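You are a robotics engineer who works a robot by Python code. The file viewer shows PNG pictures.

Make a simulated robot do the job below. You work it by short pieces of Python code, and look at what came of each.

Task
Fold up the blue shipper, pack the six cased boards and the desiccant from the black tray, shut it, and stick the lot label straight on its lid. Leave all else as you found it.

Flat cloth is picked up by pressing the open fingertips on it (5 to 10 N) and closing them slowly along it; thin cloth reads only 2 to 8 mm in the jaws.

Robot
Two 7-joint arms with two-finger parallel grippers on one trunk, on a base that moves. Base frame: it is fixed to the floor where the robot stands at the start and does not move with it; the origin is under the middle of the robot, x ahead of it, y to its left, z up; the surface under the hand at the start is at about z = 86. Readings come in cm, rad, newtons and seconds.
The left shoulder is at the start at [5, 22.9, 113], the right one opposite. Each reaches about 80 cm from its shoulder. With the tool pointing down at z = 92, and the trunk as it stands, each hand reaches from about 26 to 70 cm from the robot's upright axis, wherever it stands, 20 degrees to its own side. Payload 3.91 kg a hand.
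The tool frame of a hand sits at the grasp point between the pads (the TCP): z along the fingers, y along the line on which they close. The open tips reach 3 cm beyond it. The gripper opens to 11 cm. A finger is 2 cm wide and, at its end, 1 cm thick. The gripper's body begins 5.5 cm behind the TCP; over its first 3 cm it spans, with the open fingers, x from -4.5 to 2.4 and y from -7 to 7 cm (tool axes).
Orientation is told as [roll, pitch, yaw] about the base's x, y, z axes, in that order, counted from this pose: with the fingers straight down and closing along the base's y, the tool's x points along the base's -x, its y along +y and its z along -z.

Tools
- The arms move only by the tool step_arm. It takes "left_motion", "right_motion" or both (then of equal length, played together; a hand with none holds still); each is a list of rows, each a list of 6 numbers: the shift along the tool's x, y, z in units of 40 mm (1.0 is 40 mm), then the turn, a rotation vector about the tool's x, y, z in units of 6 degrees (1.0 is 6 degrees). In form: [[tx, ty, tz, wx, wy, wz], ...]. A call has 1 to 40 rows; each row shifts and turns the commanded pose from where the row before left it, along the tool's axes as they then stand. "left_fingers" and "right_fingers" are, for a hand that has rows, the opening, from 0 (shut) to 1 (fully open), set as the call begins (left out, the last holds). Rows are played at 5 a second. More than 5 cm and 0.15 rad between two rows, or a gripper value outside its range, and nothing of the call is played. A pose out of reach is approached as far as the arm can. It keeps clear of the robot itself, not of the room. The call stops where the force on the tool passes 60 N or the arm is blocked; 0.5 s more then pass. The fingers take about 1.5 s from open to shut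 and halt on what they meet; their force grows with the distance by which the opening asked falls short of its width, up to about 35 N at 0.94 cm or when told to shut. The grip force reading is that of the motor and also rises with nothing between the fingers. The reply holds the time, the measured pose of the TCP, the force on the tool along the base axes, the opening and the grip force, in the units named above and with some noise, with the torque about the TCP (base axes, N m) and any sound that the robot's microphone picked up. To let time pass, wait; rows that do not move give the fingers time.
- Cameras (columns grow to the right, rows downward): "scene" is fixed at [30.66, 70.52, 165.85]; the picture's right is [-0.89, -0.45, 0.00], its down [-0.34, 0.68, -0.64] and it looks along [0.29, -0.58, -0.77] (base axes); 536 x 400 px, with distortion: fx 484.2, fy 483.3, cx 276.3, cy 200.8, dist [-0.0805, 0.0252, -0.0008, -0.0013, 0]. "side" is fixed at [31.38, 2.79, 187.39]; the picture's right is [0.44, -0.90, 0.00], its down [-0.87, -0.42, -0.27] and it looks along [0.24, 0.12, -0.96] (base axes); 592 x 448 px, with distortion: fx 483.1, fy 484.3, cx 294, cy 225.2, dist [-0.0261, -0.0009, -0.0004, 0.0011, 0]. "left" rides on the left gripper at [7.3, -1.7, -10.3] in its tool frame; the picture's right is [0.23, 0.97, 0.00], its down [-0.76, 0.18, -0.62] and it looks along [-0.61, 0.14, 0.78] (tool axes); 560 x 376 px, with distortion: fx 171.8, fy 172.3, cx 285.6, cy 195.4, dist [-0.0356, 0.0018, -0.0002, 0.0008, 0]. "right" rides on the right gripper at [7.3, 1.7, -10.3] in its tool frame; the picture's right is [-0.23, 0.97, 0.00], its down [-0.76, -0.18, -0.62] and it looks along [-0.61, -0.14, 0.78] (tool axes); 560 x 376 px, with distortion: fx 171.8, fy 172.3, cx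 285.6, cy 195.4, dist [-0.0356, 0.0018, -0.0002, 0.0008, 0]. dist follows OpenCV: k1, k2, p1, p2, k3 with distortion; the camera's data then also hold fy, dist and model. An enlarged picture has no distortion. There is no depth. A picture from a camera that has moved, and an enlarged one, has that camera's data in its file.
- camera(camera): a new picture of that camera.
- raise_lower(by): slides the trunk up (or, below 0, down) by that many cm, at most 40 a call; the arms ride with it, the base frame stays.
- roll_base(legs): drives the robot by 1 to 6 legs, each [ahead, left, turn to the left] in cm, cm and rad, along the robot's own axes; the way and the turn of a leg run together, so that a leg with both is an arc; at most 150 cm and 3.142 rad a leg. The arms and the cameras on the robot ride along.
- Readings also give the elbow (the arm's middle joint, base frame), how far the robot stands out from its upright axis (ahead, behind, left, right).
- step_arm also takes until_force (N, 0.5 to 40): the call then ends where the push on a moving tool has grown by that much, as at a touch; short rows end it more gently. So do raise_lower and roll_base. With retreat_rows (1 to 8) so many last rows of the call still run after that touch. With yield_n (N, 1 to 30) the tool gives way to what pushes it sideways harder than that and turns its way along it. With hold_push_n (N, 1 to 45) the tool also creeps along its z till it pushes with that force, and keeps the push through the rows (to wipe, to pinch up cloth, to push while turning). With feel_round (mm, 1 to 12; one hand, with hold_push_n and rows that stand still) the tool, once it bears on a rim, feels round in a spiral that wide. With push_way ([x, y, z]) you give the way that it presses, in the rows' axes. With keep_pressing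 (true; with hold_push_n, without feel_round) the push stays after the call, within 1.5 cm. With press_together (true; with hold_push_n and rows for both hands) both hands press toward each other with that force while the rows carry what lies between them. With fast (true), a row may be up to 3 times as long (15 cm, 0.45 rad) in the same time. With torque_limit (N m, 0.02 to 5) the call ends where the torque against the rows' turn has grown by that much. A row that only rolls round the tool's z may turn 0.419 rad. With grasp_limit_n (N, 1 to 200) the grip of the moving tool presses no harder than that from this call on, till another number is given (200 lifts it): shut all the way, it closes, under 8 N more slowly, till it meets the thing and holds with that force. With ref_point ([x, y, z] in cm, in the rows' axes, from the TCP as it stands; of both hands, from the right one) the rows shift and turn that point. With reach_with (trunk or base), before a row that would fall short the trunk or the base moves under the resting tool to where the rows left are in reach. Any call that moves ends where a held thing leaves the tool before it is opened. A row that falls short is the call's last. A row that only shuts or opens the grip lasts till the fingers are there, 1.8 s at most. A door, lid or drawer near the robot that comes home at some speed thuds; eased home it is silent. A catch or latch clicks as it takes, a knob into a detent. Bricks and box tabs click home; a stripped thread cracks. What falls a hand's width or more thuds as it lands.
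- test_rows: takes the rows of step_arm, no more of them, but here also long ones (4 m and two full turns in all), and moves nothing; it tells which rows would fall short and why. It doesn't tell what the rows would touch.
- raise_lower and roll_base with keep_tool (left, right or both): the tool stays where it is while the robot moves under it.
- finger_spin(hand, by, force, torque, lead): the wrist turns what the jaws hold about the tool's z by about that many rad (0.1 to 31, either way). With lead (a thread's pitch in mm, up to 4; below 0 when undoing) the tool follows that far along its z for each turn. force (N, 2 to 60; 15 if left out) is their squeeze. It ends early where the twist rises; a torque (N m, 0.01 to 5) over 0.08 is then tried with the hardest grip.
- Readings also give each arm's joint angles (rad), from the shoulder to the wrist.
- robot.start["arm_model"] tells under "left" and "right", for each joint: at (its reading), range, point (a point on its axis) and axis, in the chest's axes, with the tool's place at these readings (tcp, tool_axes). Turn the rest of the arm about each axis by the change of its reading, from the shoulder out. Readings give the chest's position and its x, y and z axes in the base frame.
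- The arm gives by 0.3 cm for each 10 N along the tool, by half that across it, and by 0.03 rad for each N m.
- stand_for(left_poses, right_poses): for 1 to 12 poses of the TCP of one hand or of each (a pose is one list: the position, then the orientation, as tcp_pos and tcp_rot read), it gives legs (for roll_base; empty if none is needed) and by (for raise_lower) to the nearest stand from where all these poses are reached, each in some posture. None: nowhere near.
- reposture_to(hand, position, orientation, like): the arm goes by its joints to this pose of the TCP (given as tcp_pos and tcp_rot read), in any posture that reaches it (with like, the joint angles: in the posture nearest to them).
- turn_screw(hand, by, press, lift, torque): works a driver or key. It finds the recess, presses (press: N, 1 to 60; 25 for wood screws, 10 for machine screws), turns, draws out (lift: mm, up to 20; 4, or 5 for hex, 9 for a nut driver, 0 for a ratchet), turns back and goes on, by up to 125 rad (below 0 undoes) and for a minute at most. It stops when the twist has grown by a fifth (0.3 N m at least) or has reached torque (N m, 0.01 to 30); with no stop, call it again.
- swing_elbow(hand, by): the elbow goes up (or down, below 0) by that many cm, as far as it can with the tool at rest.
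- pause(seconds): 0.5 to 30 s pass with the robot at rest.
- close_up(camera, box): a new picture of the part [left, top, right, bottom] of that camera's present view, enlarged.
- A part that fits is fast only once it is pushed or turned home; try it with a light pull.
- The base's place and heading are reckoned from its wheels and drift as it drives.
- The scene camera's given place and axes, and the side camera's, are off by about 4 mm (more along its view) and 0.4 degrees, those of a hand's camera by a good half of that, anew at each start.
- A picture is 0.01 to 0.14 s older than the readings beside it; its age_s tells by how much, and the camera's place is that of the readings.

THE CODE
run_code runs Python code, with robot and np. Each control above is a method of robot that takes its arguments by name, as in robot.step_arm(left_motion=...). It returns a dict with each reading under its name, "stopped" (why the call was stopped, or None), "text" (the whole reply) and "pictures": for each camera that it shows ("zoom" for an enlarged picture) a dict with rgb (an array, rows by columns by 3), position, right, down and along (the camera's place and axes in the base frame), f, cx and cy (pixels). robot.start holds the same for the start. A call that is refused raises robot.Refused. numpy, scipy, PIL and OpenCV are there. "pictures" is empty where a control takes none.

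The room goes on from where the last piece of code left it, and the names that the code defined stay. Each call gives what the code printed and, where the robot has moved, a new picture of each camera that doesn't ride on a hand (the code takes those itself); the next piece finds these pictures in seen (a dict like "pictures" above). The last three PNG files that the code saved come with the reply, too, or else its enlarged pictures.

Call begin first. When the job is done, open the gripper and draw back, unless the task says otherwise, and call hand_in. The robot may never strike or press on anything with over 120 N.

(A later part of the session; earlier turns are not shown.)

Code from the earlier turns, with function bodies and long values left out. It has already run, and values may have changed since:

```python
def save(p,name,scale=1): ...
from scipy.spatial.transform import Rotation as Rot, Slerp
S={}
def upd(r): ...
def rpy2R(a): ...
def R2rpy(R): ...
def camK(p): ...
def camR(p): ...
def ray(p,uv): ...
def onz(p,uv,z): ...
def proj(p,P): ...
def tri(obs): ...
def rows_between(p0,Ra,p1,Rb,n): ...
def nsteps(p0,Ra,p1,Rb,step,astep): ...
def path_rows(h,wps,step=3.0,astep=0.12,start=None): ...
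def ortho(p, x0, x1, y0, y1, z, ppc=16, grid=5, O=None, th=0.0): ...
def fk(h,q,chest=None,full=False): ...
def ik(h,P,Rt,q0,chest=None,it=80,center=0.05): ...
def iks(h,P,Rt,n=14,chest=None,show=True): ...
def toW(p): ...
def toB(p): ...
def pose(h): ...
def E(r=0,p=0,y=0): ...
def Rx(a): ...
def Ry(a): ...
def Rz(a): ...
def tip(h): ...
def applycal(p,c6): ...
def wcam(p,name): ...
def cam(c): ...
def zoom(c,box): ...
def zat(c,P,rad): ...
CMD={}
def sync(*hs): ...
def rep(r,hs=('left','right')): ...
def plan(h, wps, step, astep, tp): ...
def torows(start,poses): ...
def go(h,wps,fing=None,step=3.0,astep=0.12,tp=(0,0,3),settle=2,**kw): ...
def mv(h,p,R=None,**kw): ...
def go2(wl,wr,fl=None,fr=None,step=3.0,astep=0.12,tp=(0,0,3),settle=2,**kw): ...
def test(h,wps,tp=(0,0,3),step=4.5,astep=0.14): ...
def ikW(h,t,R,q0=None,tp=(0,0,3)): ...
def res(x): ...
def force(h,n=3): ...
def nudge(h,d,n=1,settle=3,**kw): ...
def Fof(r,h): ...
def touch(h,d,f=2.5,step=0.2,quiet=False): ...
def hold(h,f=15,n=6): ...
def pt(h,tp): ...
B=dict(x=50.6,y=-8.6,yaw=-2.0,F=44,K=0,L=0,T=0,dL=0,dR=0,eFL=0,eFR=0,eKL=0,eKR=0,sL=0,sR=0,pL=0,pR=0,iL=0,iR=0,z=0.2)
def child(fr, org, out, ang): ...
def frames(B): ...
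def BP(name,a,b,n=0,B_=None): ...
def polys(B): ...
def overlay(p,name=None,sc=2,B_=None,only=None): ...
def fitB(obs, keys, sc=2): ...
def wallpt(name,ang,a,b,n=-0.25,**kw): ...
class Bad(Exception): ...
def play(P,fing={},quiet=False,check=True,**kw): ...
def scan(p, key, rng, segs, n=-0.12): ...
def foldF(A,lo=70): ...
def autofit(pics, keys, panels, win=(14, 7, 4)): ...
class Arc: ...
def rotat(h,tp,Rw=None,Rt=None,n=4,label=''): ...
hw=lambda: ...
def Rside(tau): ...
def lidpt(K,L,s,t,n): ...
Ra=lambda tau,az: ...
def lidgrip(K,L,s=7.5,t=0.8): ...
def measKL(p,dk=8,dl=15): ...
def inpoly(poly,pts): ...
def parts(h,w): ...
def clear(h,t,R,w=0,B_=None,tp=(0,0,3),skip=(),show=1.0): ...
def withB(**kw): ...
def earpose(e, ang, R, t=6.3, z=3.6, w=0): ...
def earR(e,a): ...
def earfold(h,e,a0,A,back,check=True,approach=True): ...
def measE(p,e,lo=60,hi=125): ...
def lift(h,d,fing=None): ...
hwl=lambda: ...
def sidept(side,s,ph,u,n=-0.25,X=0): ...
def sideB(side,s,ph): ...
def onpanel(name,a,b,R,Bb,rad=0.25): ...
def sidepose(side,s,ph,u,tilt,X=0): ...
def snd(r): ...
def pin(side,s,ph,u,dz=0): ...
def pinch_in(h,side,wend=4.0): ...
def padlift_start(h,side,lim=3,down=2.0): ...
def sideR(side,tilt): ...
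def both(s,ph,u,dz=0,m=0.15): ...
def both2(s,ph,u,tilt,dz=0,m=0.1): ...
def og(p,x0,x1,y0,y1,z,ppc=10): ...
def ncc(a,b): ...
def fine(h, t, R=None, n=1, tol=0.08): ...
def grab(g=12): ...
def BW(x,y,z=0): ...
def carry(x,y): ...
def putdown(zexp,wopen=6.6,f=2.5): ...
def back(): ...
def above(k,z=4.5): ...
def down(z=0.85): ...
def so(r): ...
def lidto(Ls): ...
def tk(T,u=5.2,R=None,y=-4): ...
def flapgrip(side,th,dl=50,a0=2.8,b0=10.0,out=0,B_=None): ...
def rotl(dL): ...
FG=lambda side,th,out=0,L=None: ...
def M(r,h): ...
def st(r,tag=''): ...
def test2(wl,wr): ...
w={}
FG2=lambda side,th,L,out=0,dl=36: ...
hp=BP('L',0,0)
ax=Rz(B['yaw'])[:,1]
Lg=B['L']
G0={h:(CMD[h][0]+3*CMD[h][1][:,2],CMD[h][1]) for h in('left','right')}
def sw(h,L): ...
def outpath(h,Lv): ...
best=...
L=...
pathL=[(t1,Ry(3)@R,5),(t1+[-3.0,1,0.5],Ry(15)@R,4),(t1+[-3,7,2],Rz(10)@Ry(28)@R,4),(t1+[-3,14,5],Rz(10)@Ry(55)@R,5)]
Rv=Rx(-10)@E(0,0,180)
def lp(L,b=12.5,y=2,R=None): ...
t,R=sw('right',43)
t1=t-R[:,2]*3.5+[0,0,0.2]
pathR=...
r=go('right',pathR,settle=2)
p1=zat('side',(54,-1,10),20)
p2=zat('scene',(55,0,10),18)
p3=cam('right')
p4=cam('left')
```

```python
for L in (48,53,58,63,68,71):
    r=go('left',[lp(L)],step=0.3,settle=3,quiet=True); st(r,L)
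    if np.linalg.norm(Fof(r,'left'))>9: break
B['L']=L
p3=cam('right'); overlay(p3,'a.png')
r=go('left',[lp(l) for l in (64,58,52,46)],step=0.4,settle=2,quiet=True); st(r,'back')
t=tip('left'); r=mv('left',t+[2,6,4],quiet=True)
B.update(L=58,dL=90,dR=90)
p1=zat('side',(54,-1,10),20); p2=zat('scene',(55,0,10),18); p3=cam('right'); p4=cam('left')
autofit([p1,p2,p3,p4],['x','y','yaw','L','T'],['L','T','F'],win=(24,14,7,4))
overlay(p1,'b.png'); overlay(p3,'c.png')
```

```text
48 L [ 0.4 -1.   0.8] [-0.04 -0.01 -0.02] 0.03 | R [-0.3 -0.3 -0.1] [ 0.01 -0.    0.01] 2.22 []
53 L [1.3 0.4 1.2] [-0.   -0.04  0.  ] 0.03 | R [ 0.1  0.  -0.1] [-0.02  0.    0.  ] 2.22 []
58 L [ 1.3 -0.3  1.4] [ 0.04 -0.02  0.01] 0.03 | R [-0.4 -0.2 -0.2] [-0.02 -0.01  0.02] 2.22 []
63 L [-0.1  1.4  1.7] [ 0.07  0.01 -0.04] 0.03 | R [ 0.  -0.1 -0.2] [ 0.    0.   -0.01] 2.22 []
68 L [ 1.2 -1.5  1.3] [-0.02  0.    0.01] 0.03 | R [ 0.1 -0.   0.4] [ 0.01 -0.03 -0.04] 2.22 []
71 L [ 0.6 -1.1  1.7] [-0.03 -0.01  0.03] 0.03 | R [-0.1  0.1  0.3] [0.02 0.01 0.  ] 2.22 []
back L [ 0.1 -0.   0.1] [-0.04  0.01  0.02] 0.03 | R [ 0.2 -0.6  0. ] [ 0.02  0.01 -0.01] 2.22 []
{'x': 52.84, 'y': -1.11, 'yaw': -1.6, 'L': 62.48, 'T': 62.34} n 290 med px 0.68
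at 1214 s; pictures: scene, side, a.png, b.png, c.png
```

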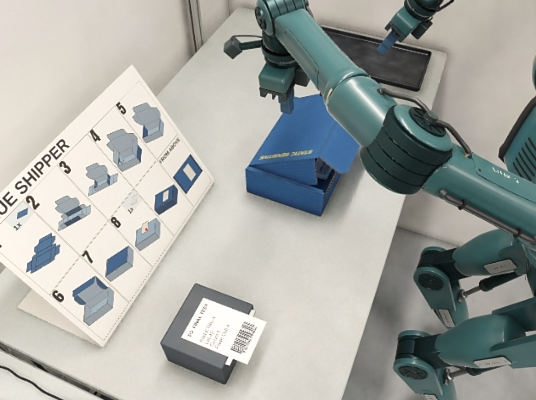

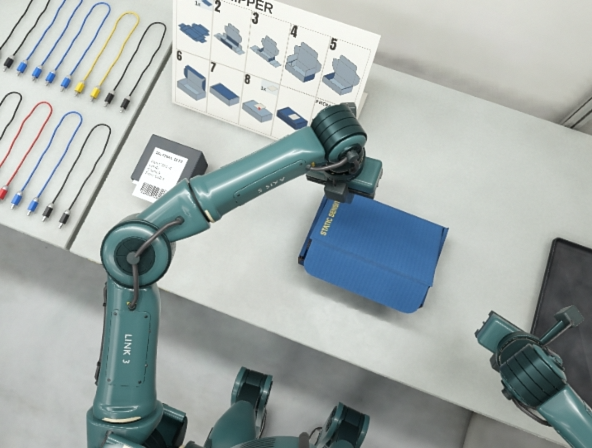

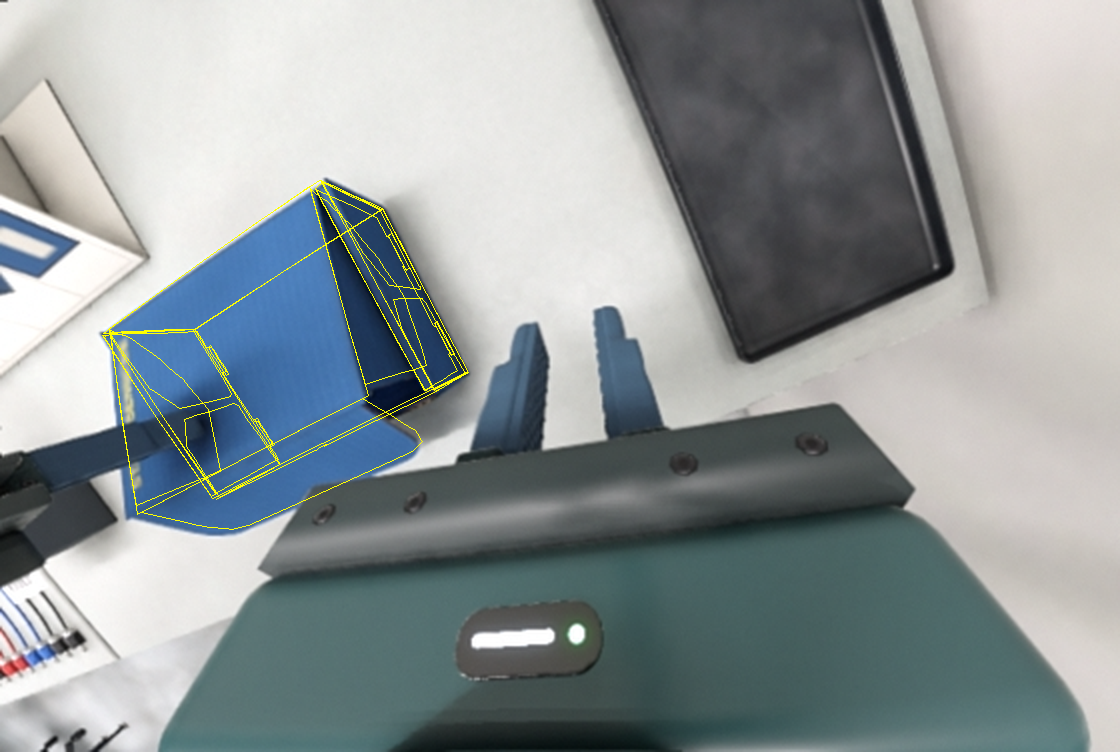

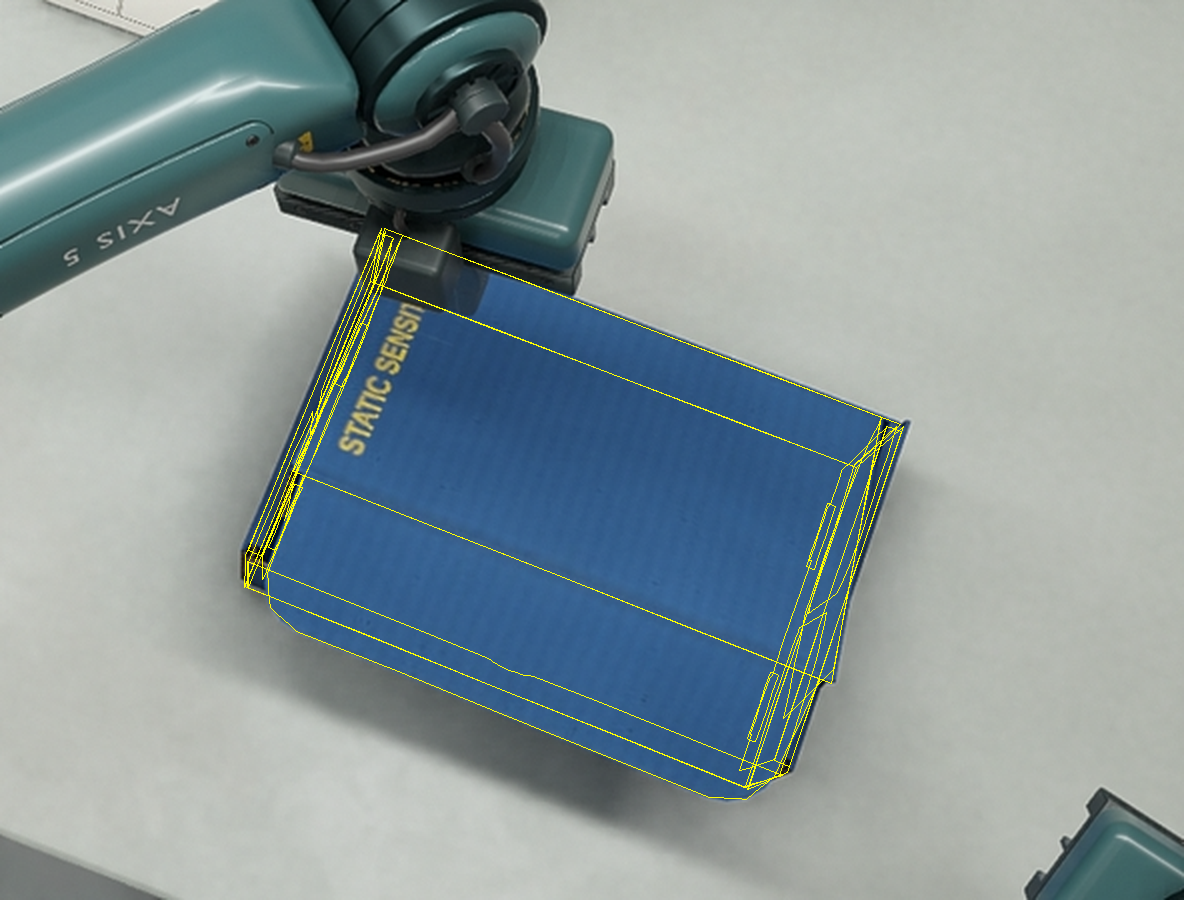

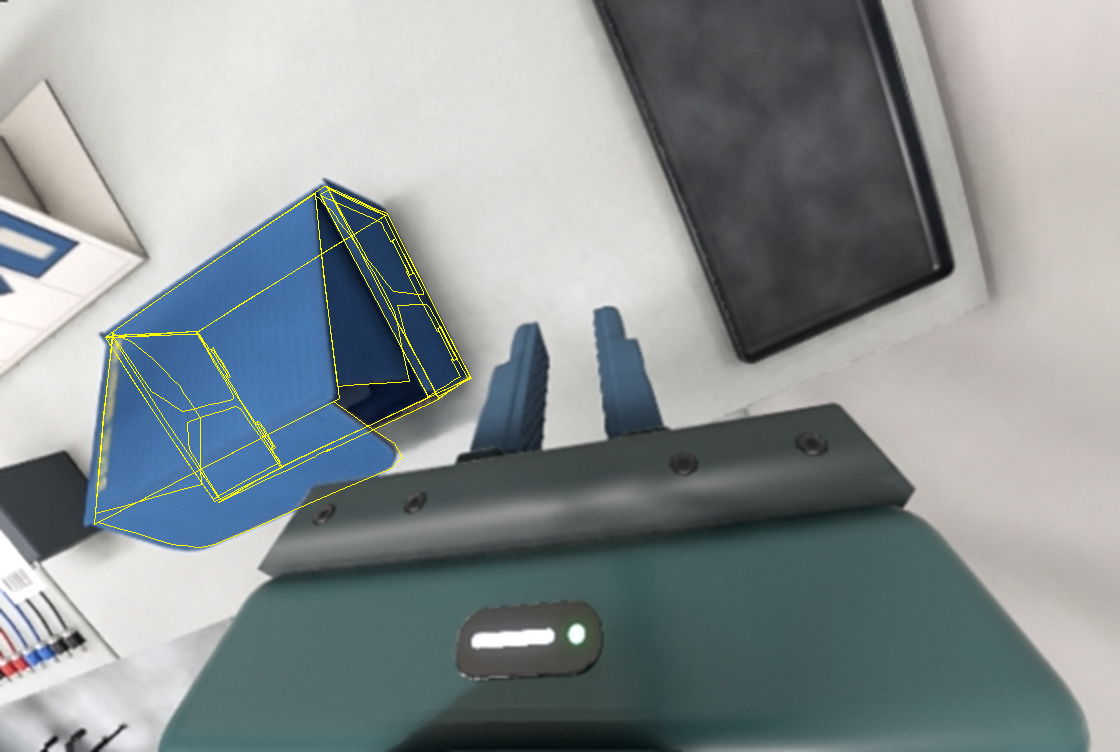

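```python
Rs=Rz(-0.5)@Rx(-8)@Ry(-5)@E(0,0,180)
tb=BW(10.6,0,4.5)
print(clear('left',BW(9.8,0,4.5),Rs,8,show=2)); ikW('left',tb,Rs); ikW('left',tb+[0,0,6],Rs)
print(robot.test_rows(left_motion=torows(CMD['left'],plan('left',[(tb+[-1,1,9],Rs),(tb+[0,0,5],Rs),(tb,Rs)],3,0.12,(0,0,3))))['text'][:400])
```

```text
[(-0.4, 'fin-', 'K'), (-0.3, 'fin-', 'L'), (-0.2, 'tip-', 'K'), (-0.1, 'tip+', 'K'), (-0.0, 'fin+', 'K')]
left [63.4 -1.4  4.5] q [ 1.55 -0.19 -1.56  0.35 -1.52  1.41  0.53] err 0.00 margin 0.21 elbow [35. 15. 27.]
left [63.4 -1.4 10.5] q [ 1.65 -0.22 -1.55  0.29 -1.47  1.5   0.51] err 0.00 margin 0.18 elbow [34. 14. 30.]
every row is in reach
at 1214 s; pictures: scene, side
```

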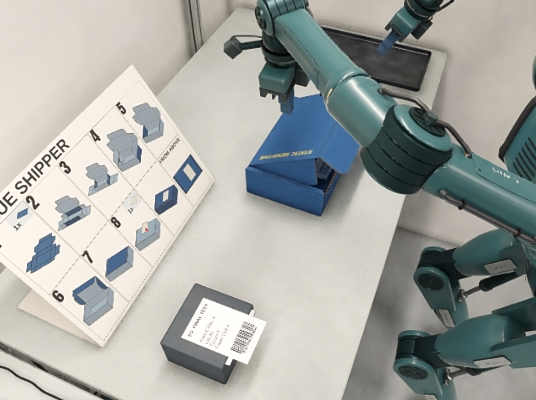

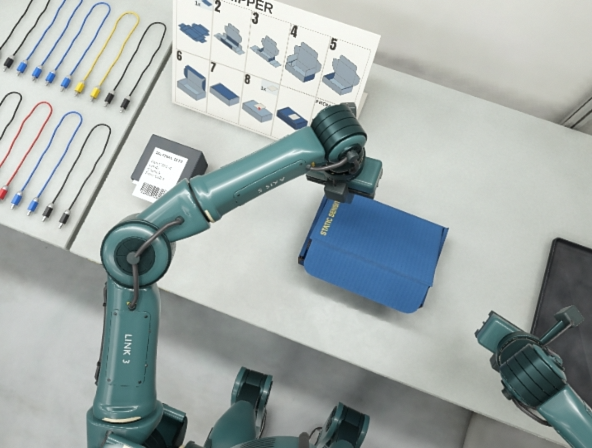

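```python
tb=BW(11.0,0,4.0)
r=go('left',[(tb+[-1,1,11],Rs),(tb+[0,0,6],Rs)],fing=8/11,settle=4)
r=touch('left',[0,0,-6],f=3,step=0.5); rep(r,['left'])
if r['stopped']: raise Bad('touch')
Rs0=E(0,0,180)
r=go('left',[([61.8,-1.2,4],Rs,6),([58,-1.1,3.5],Rs0,14)],settle=4); 
B.update(x=48.2,y=-1.1,yaw=0)
p1=zat('side',(49,-1,10),20); p2=zat('scene',(50,0,10),18); p3=cam('right'); p4=cam('left')
autofit([p1,p2,p3,p4],['x','y','yaw','L','T'],['L','T','F'],win=(24,14,7,4))
overlay(p1,'b.png'); overlay(p4,'c.png')
```

```text
left tip [63.35 -1.38  9.97] rpy [   7.8    4.7 -179.8] F [-0.1  0.1 -0.4] M [-0.04  0.01  0.01] w 8.02 g 0.0 elb [33. 11. 29.]
Traceback (most recent call last):
  File "code141", line 3, in <module>
    r=touch('left',[0,0,-6],f=3,step=0.5); rep(r,['left'])
  File "code16", line 9, in touch
    p,R=CMD[h]; r=go(h,[(p+3*R[:,2]+np.array(d,float),None)],step=step,settle=0,until_force=f,quiet=True) if True else None
                  ~~^^^^^^^^^^^^^^^^^^^^^^^^^^^^^^^^^^^^^^^^^^^^^^^^^^^^^^^^^^^^^^^^^^^^^^^^^^^^^^^^^^^^^
  File "code14", line 77, in go
    return play({h:ps},{h:fing},**kw)
  File "code27", line 6, in play
    if 'every row is in reach' not in t['text']: raise Bad(t['text'][:900])
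                                                 ^^^^^^^^^^^^^^^^^^^^^^^^^^
Bad: left hand would fall short: row 1 (row 1: joint 4 at its end (1 is at the shoulder); short by 0.5 cm and 0.0 rad; another posture of the arm reaches the last pose; with reach_with the robot looks for a place from which the rows are in reach)
at 1217 s; pictures: scene, side
```

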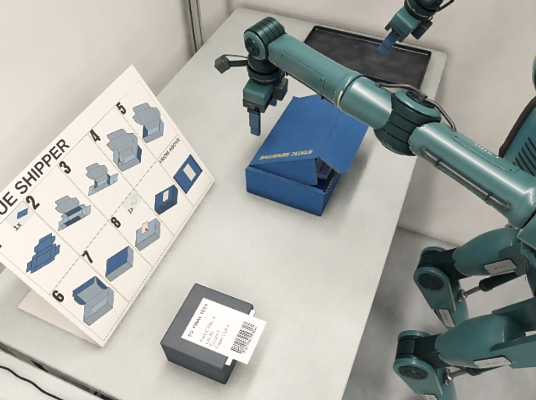

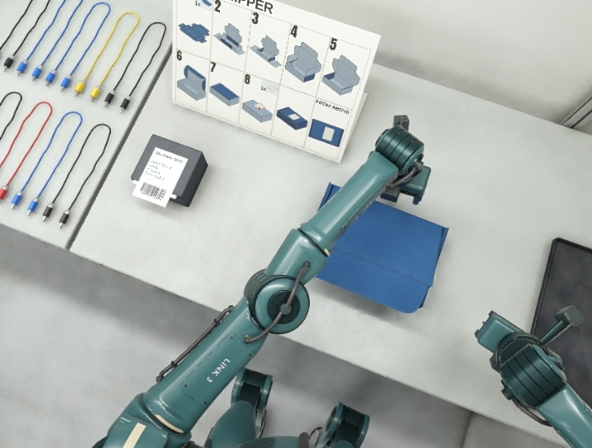

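```python
sync('left')
Rs=Rz(-0.5)@Rx(-16)@Ry(-9)@E(0,0,180)
tb=BW(11.2,1.0,4.0); print(clear('left',tb,Rs,8,show=2)); ikW('left',tb,Rs)
r=go('left',[([62.5,0,10.5],Rs,5),(tb+[0,0,6],Rs,2)],settle=3)
r=touch('left',[0,0,-6],f=3,step=0.5); rep(r,['left'])
if r['stopped']: raise Bad('touch')
Rs0=E(0,0,180)
r=go('left',[([62,-0.3,4],Rs,6),([58,-1.1,3.5],Rs0,16)],settle=4); 
B.update(x=48.2,y=-1.1,yaw=0)
p1=zat('side',(49,-1,10),20); p2=zat('scene',(50,0,10),18); p3=cam('right'); p4=cam('left')
autofit([p1,p2,p3,p4],['x','y','yaw','L','T'],['L','T','F'],win=(24,14,7,4))
overlay(p1,'b.png'); overlay(p4,'c.png')
```

```text
[(0.5, 'fin-', 'K'), (0.5, 'fin-', 'L'), (1.0, 'tip-', 'K'), (1.1, 'body', 'L'), (1.1, 'bump', 'L')]
left [64.1 -0.4  4. ] q [ 1.5  -0.4  -1.62  0.03 -1.21  1.57 -0.45] err 37.01 margin 0.00 elbow [32.  9. 25.]
left tip [64.55 -0.53 10.07] rpy [  16.3    8.8 -178.4] F [0.3 0.4 0.1] M [-0.   -0.01  0.01] w 8.02 g 0.0 elb [35. 21. 32.]
left tip [64.38 -0.43  4.04] rpy [  16.3    8.8 -178.4] F [-0.4 -0.2 -0.1] M [ 0.01 -0.02  0.01] w 8.02 g 0.0 elb [36. 21. 29.]
left tip [58.55 -1.09  4.34] rpy [   1.3    0.3 -179.7] F [ 3.7  2.3 13. ] M [-0.66  0.1   0.04] w 7.99 g 0.0 elb [35. 18. 30.]
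{'x': 48.76, 'y': -2.09, 'yaw': 0.47, 'L': 58.8, 'T': 60.59} n 200 med px 0.98
at 1227 s; pictures: scene, side, b.png, c.png
```

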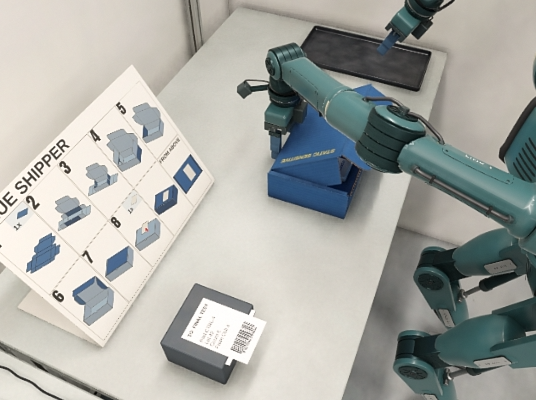

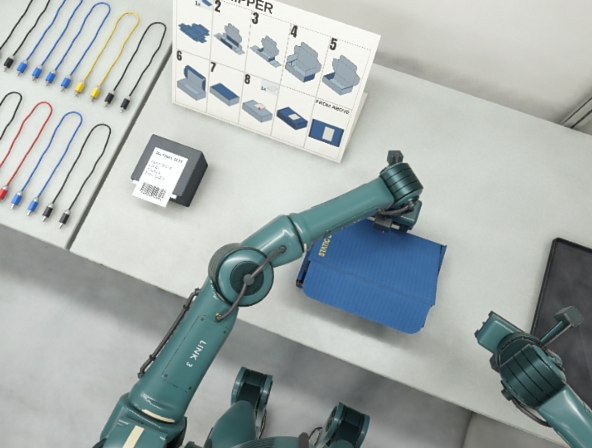

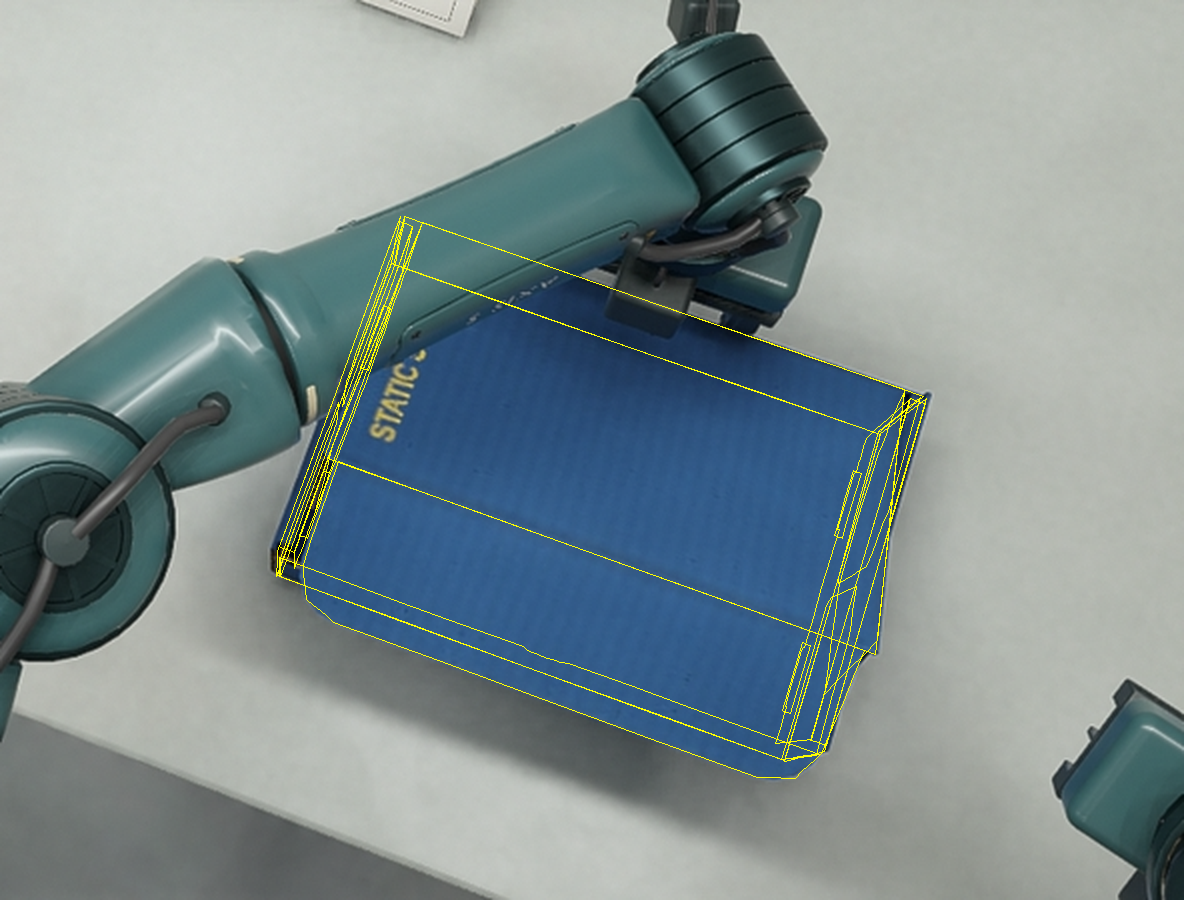

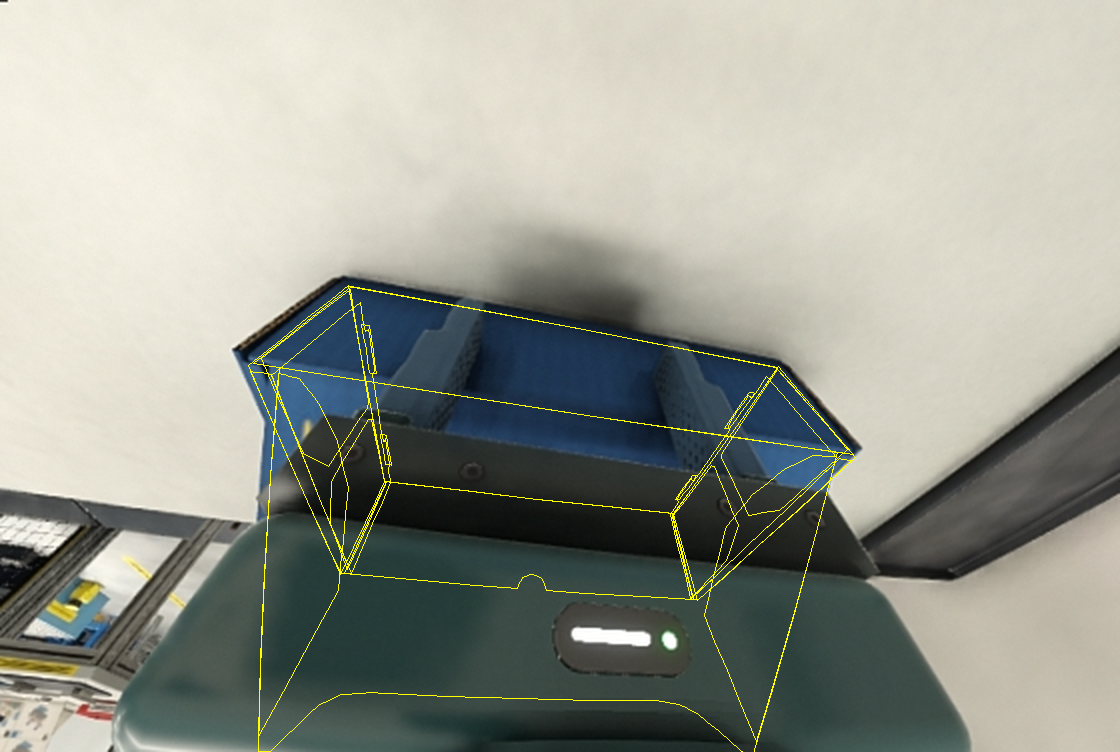

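```python
r=nudge('left',[0.6,0,0.9],3); st(r); r=nudge('left',[0.6,0,0],2); st(r); print(tip('left'))
r=mv('left',[tip('left')[0],-2,4.0],Rs0,step=0.5); 
p1=zat('side',(49,-1,10),20); p2=zat('scene',(50,0,10),18); p3=cam('right'); p4=cam('left')
autofit([p1,p2,p3,p4],['x','y','yaw','L','T'],['L','T','F','K'],win=(14,7,4))
overlay(p2,'b.png'); overlay(p4,'c.png')
```

```text
L [0.2 0.3 0.2] [-0.02  0.    0.02] 7.99 | R [-0.4 -0.  -0.1] [ 0.    0.02 -0.02] 2.22 []
 L [0.5 0.2 0.1] [-0.01  0.01  0.01] 7.99 | R [ 0.  -0.1 -0.1] [-0.01  0.02 -0.04] 2.22 []
[59.61051948 -1.05589802  4.4100075 ]
left tip [59.97 -1.91  4.1 ] rpy [ -0.1   0.1 180. ] F [0.2 0.3 0.1] M [0.   0.   0.02] w 7.99 g 0.1 elb [34. 13. 28.]
{'x': 48.83, 'y': -2.2, 'yaw': 0.44, 'L': 59.24, 'T': 60.41} n 327 med px 1.13
at 1231 s; pictures: scene, side, b.png, c.png
```

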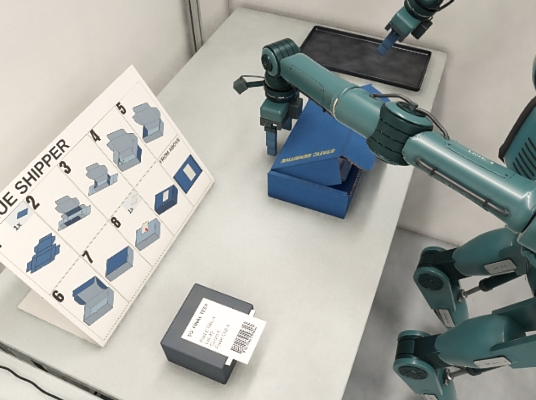

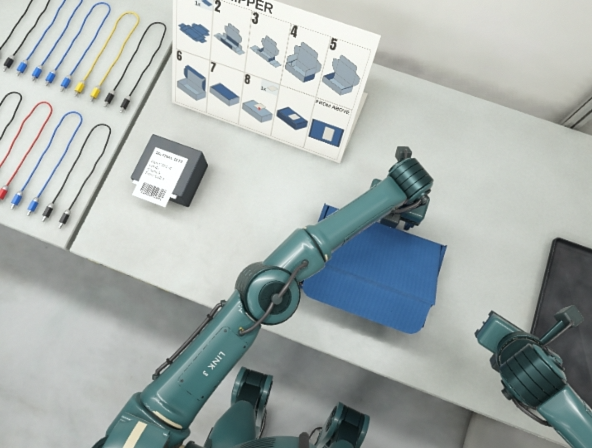

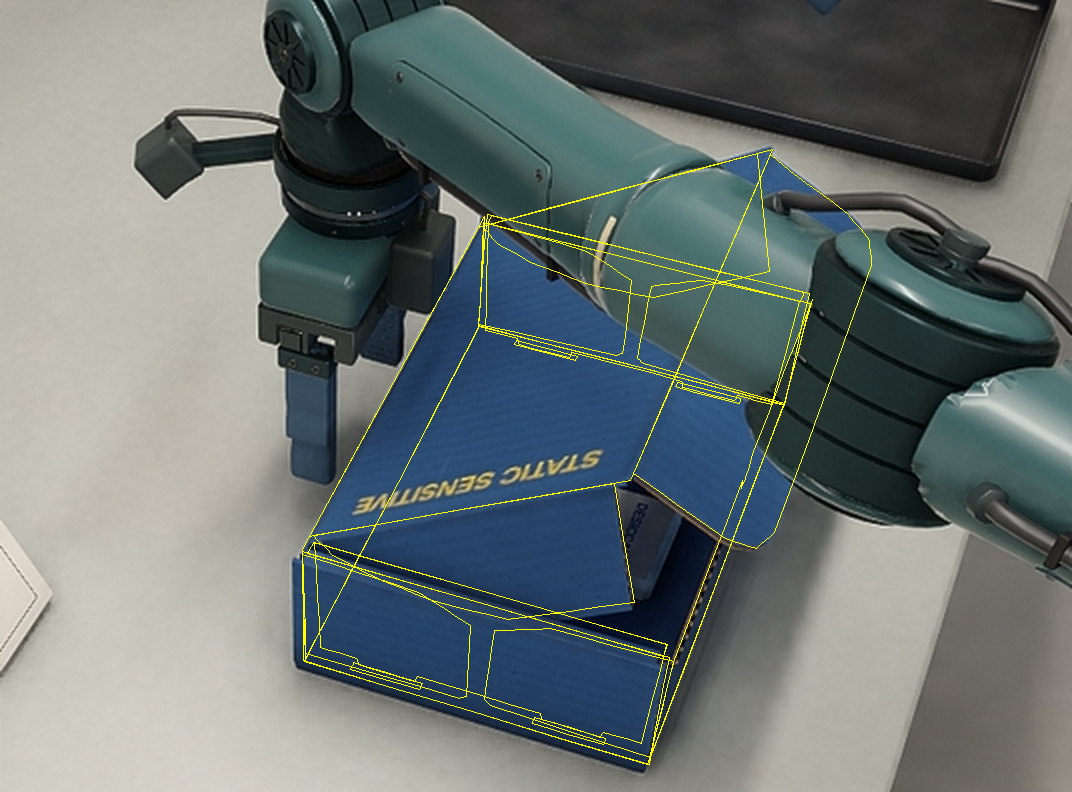

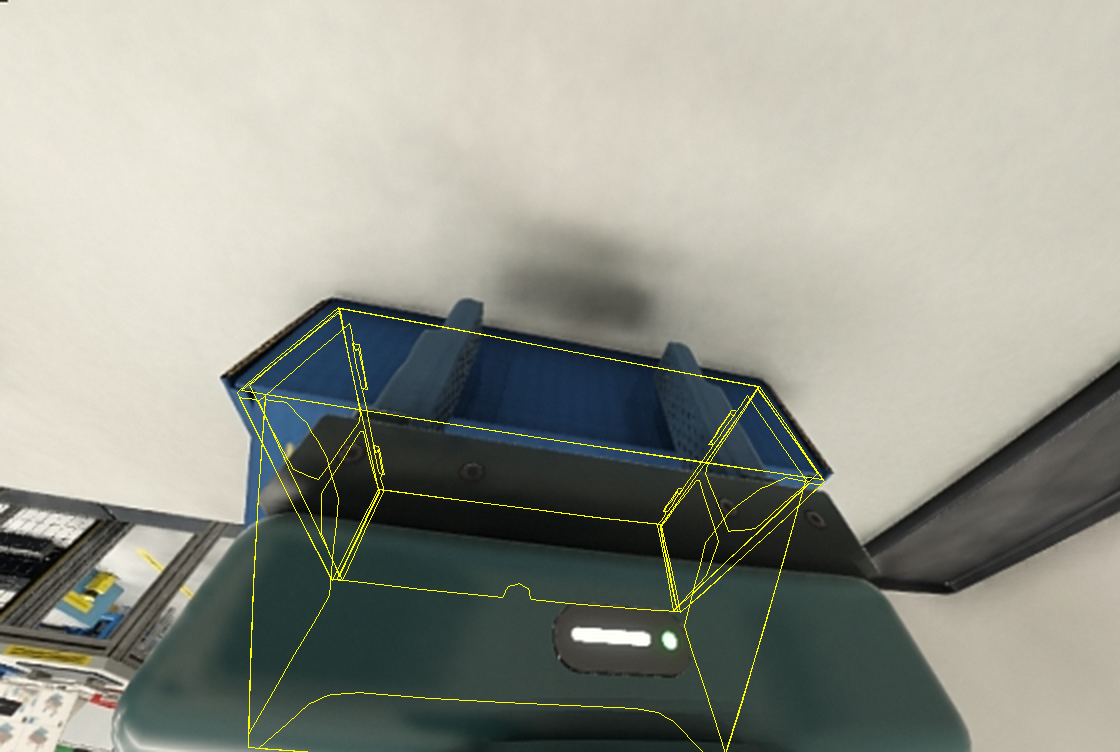

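```python
r=mv('left',[58.55,-2.2,4.0],Rs0,step=0.3,settle=3); 
Rt=Rx(12)@Ry(-20)@E(0,0,0)
def tq(L,T,u=4.2,y=-2.0): return onpanel('T',u,y,Rt,withB(L=L,T=T)),Rt
pathT=[(59,60),(59,70),(59,80),(59,90),(59.5,100),(60,109),(63,110),(67,110),(71,108),(74,105)]
q=None
for L,T in pathT:
    t,R=tq(L,T); print(L,T,t.round(1),clear('right',t,R,0,withB(L=L,T=T),skip=('T',),show=1.2))
t,R=tq(59,60)
r=go('right',[([40,-26,19],Rx(5)@Ry(-15)@E(0,0,-100)),([38,-20,18],Rx(10)@Ry(-15)@E(0,0,-20)),(t+[-1.5,-3,3],R),(t+[-0.6,0,1.2],R)],fing=0,settle=3)
p1=zat('side',(45,-2,10),20); p3=cam('right')
autofit([p1,p3],['x','y','yaw','L','T'],['L','T','F'],win=(10,7,4))
overlay(p1,'a.png'); overlay(p3,'b.png')
```

```text
left tip [58.9  -2.09  4.23] rpy [ -0.1   0.1 180. ] F [-0.  -0.3 -0.1] M [-0.03  0.01 -0.02] w 7.99 g 0.0 elb [34. 15. 29.]
59 60 [39.5 -4.3 14.7] []
59 70 [39.8 -4.3 14.2] []
59 80 [40.1 -4.3 13.6] []
59 90 [40.5 -4.3 13.2] []
59.5 100 [41.  -4.3 12.6] []
60 109 [41.4 -4.3 12.1] []
63 110 [41.3 -4.3 11.3] []
67 110 [41.  -4.3 10.1] []
71 108 [40.7 -4.3  9. ] [(0.9, 'tip-', 'F'), (1.1, 'tip+', 'F')]
74 105 [40.4 -4.3  8.2] [(0.3, 'tip-', 'F'), (0.5, 'tip+', 'F')]
right tip [39.01 -4.2  16.16] rpy [ 12.8 -19.   -4.5] F [-0.2  0.7 -0.1] M [-0.04  0.01 -0.02] w 0.0 g 26.8 elb [ 27. -37.  43.]
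{'x': 48.89, 'y': -1.93, 'yaw': 0.68, 'L': 58.51, 'T': 56.39} n 211 med px 0.53
at 1240 s; pictures: scene, side, a.png, b.png
```

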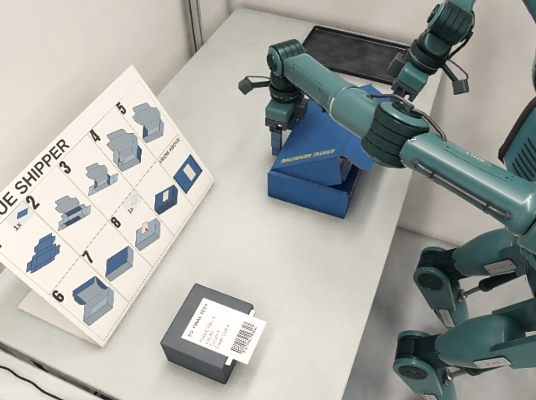

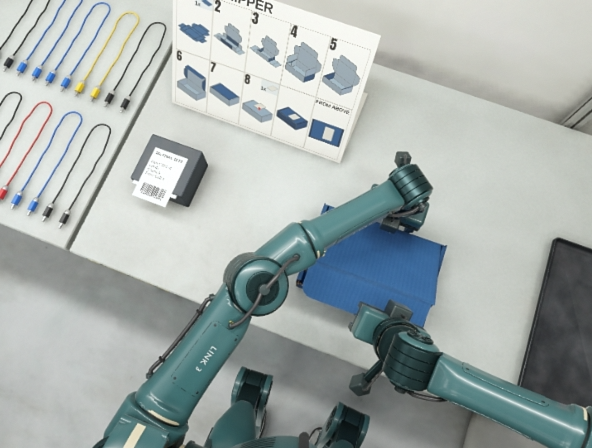

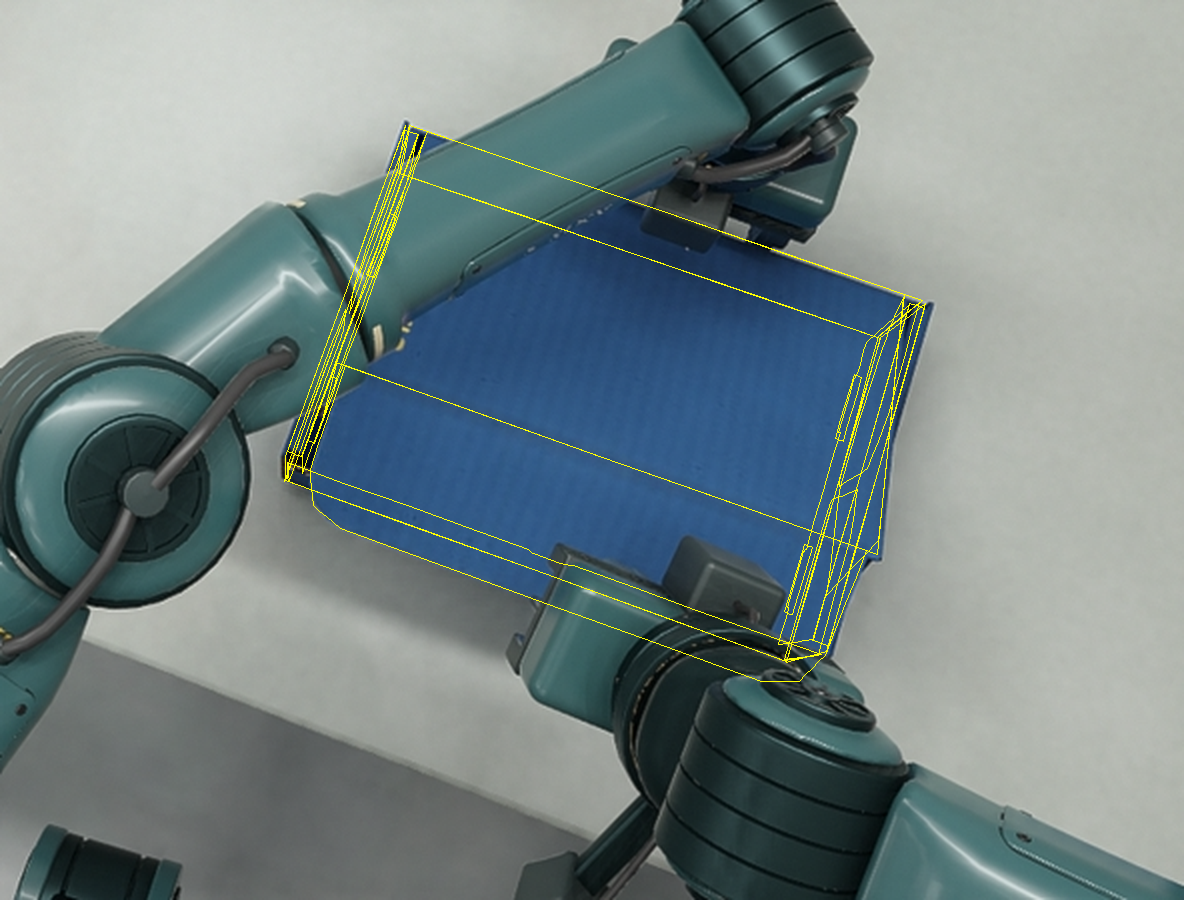

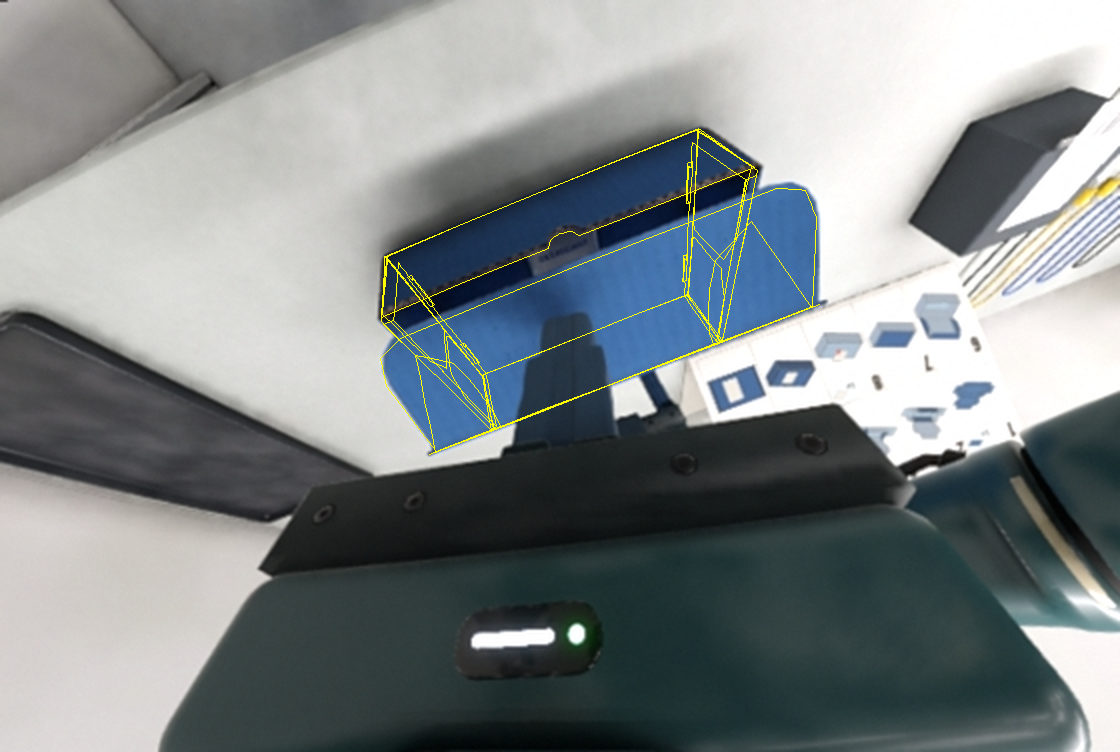

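```python
r=nudge('left',[-0.3,0,0],2); print(tip('left'))
TPc=(-0.9,0,3)
def tq(L,T,u=4.5,y=-2.0): return BP('T',u,y,-0.32,withB(L=L,T=T)),Rt
r=go('right',[tq(58.5,52)],tp=TPc,step=0.5,settle=3,quiet=True); print(pt('right',TPc),tq(58.5,52)[0])
e=tq(58.5,52)[0]-pt('right',TPc)
for L,T in [(58.5,62),(58.5,72),(58.5,82),(58.5,92),(59,102),(59.5,110)]:
    t,R=tq(L,T); r=go('right',[(t+e,R)],tp=TPc,step=0.25,settle=3,quiet=True); st(r,(L,T))
    if np.linalg.norm(Fof(r,'right'))>14: break
B.update(L=L,T=T)
p1=zat('side',(45,-2,10),20); p2=zat('scene',(44,6,10),11); p3=cam('right')
overlay(p2,'a.png'); overlay(p3,'b.png'); overlay(p1,'c.png')
```

```text
[58.73923749 -2.29467471  3.9400075 ]
[39.28196546 -3.96613601 15.32802091] [39.25540894 -4.04449186 15.18323595]
(58.5, 62) L [ 0.2 -0.3  0.1] [ 0.02 -0.    0.  ] 7.99 | R [ 0.  -0.   0.2] [-0.   -0.02 -0.02] 0.0 []
(58.5, 72) L [ 0.6  0.1 -0.1] [-0.02 -0.05  0.05] 7.99 | R [-1.5  0.7  0.6] [0.   0.05 0.  ] 0.0 []
(58.5, 82) L [ 1.   0.5 -0.4] [-0.01  0.01  0.07] 7.99 | R [-2.2 -1.3  1.5] [-0.04  0.03 -0.05] 0.0 []
(58.5, 92) L [1.9 0.1 0.3] [-0.01 -0.01  0.1 ] 7.99 | R [-3.4  0.   1.5] [-0.    0.06 -0.03] 0.0 []
(59, 102) L [2.5 0.4 0.4] [-0.05  0.01  0.11] 7.99 | R [-3.6 -0.5  1.8] [ 0.    0.04 -0.02] 0.0 []
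(59.5, 110) L [ 2.2 -0.   0.2] [-0.04 -0.04  0.11] 7.99 | R [-3.7 -0.2  1. ] [0.02 0.08 0.  ] 0.0 []
at 1251 s; pictures: scene, side, a.png, b.png, c.png
```

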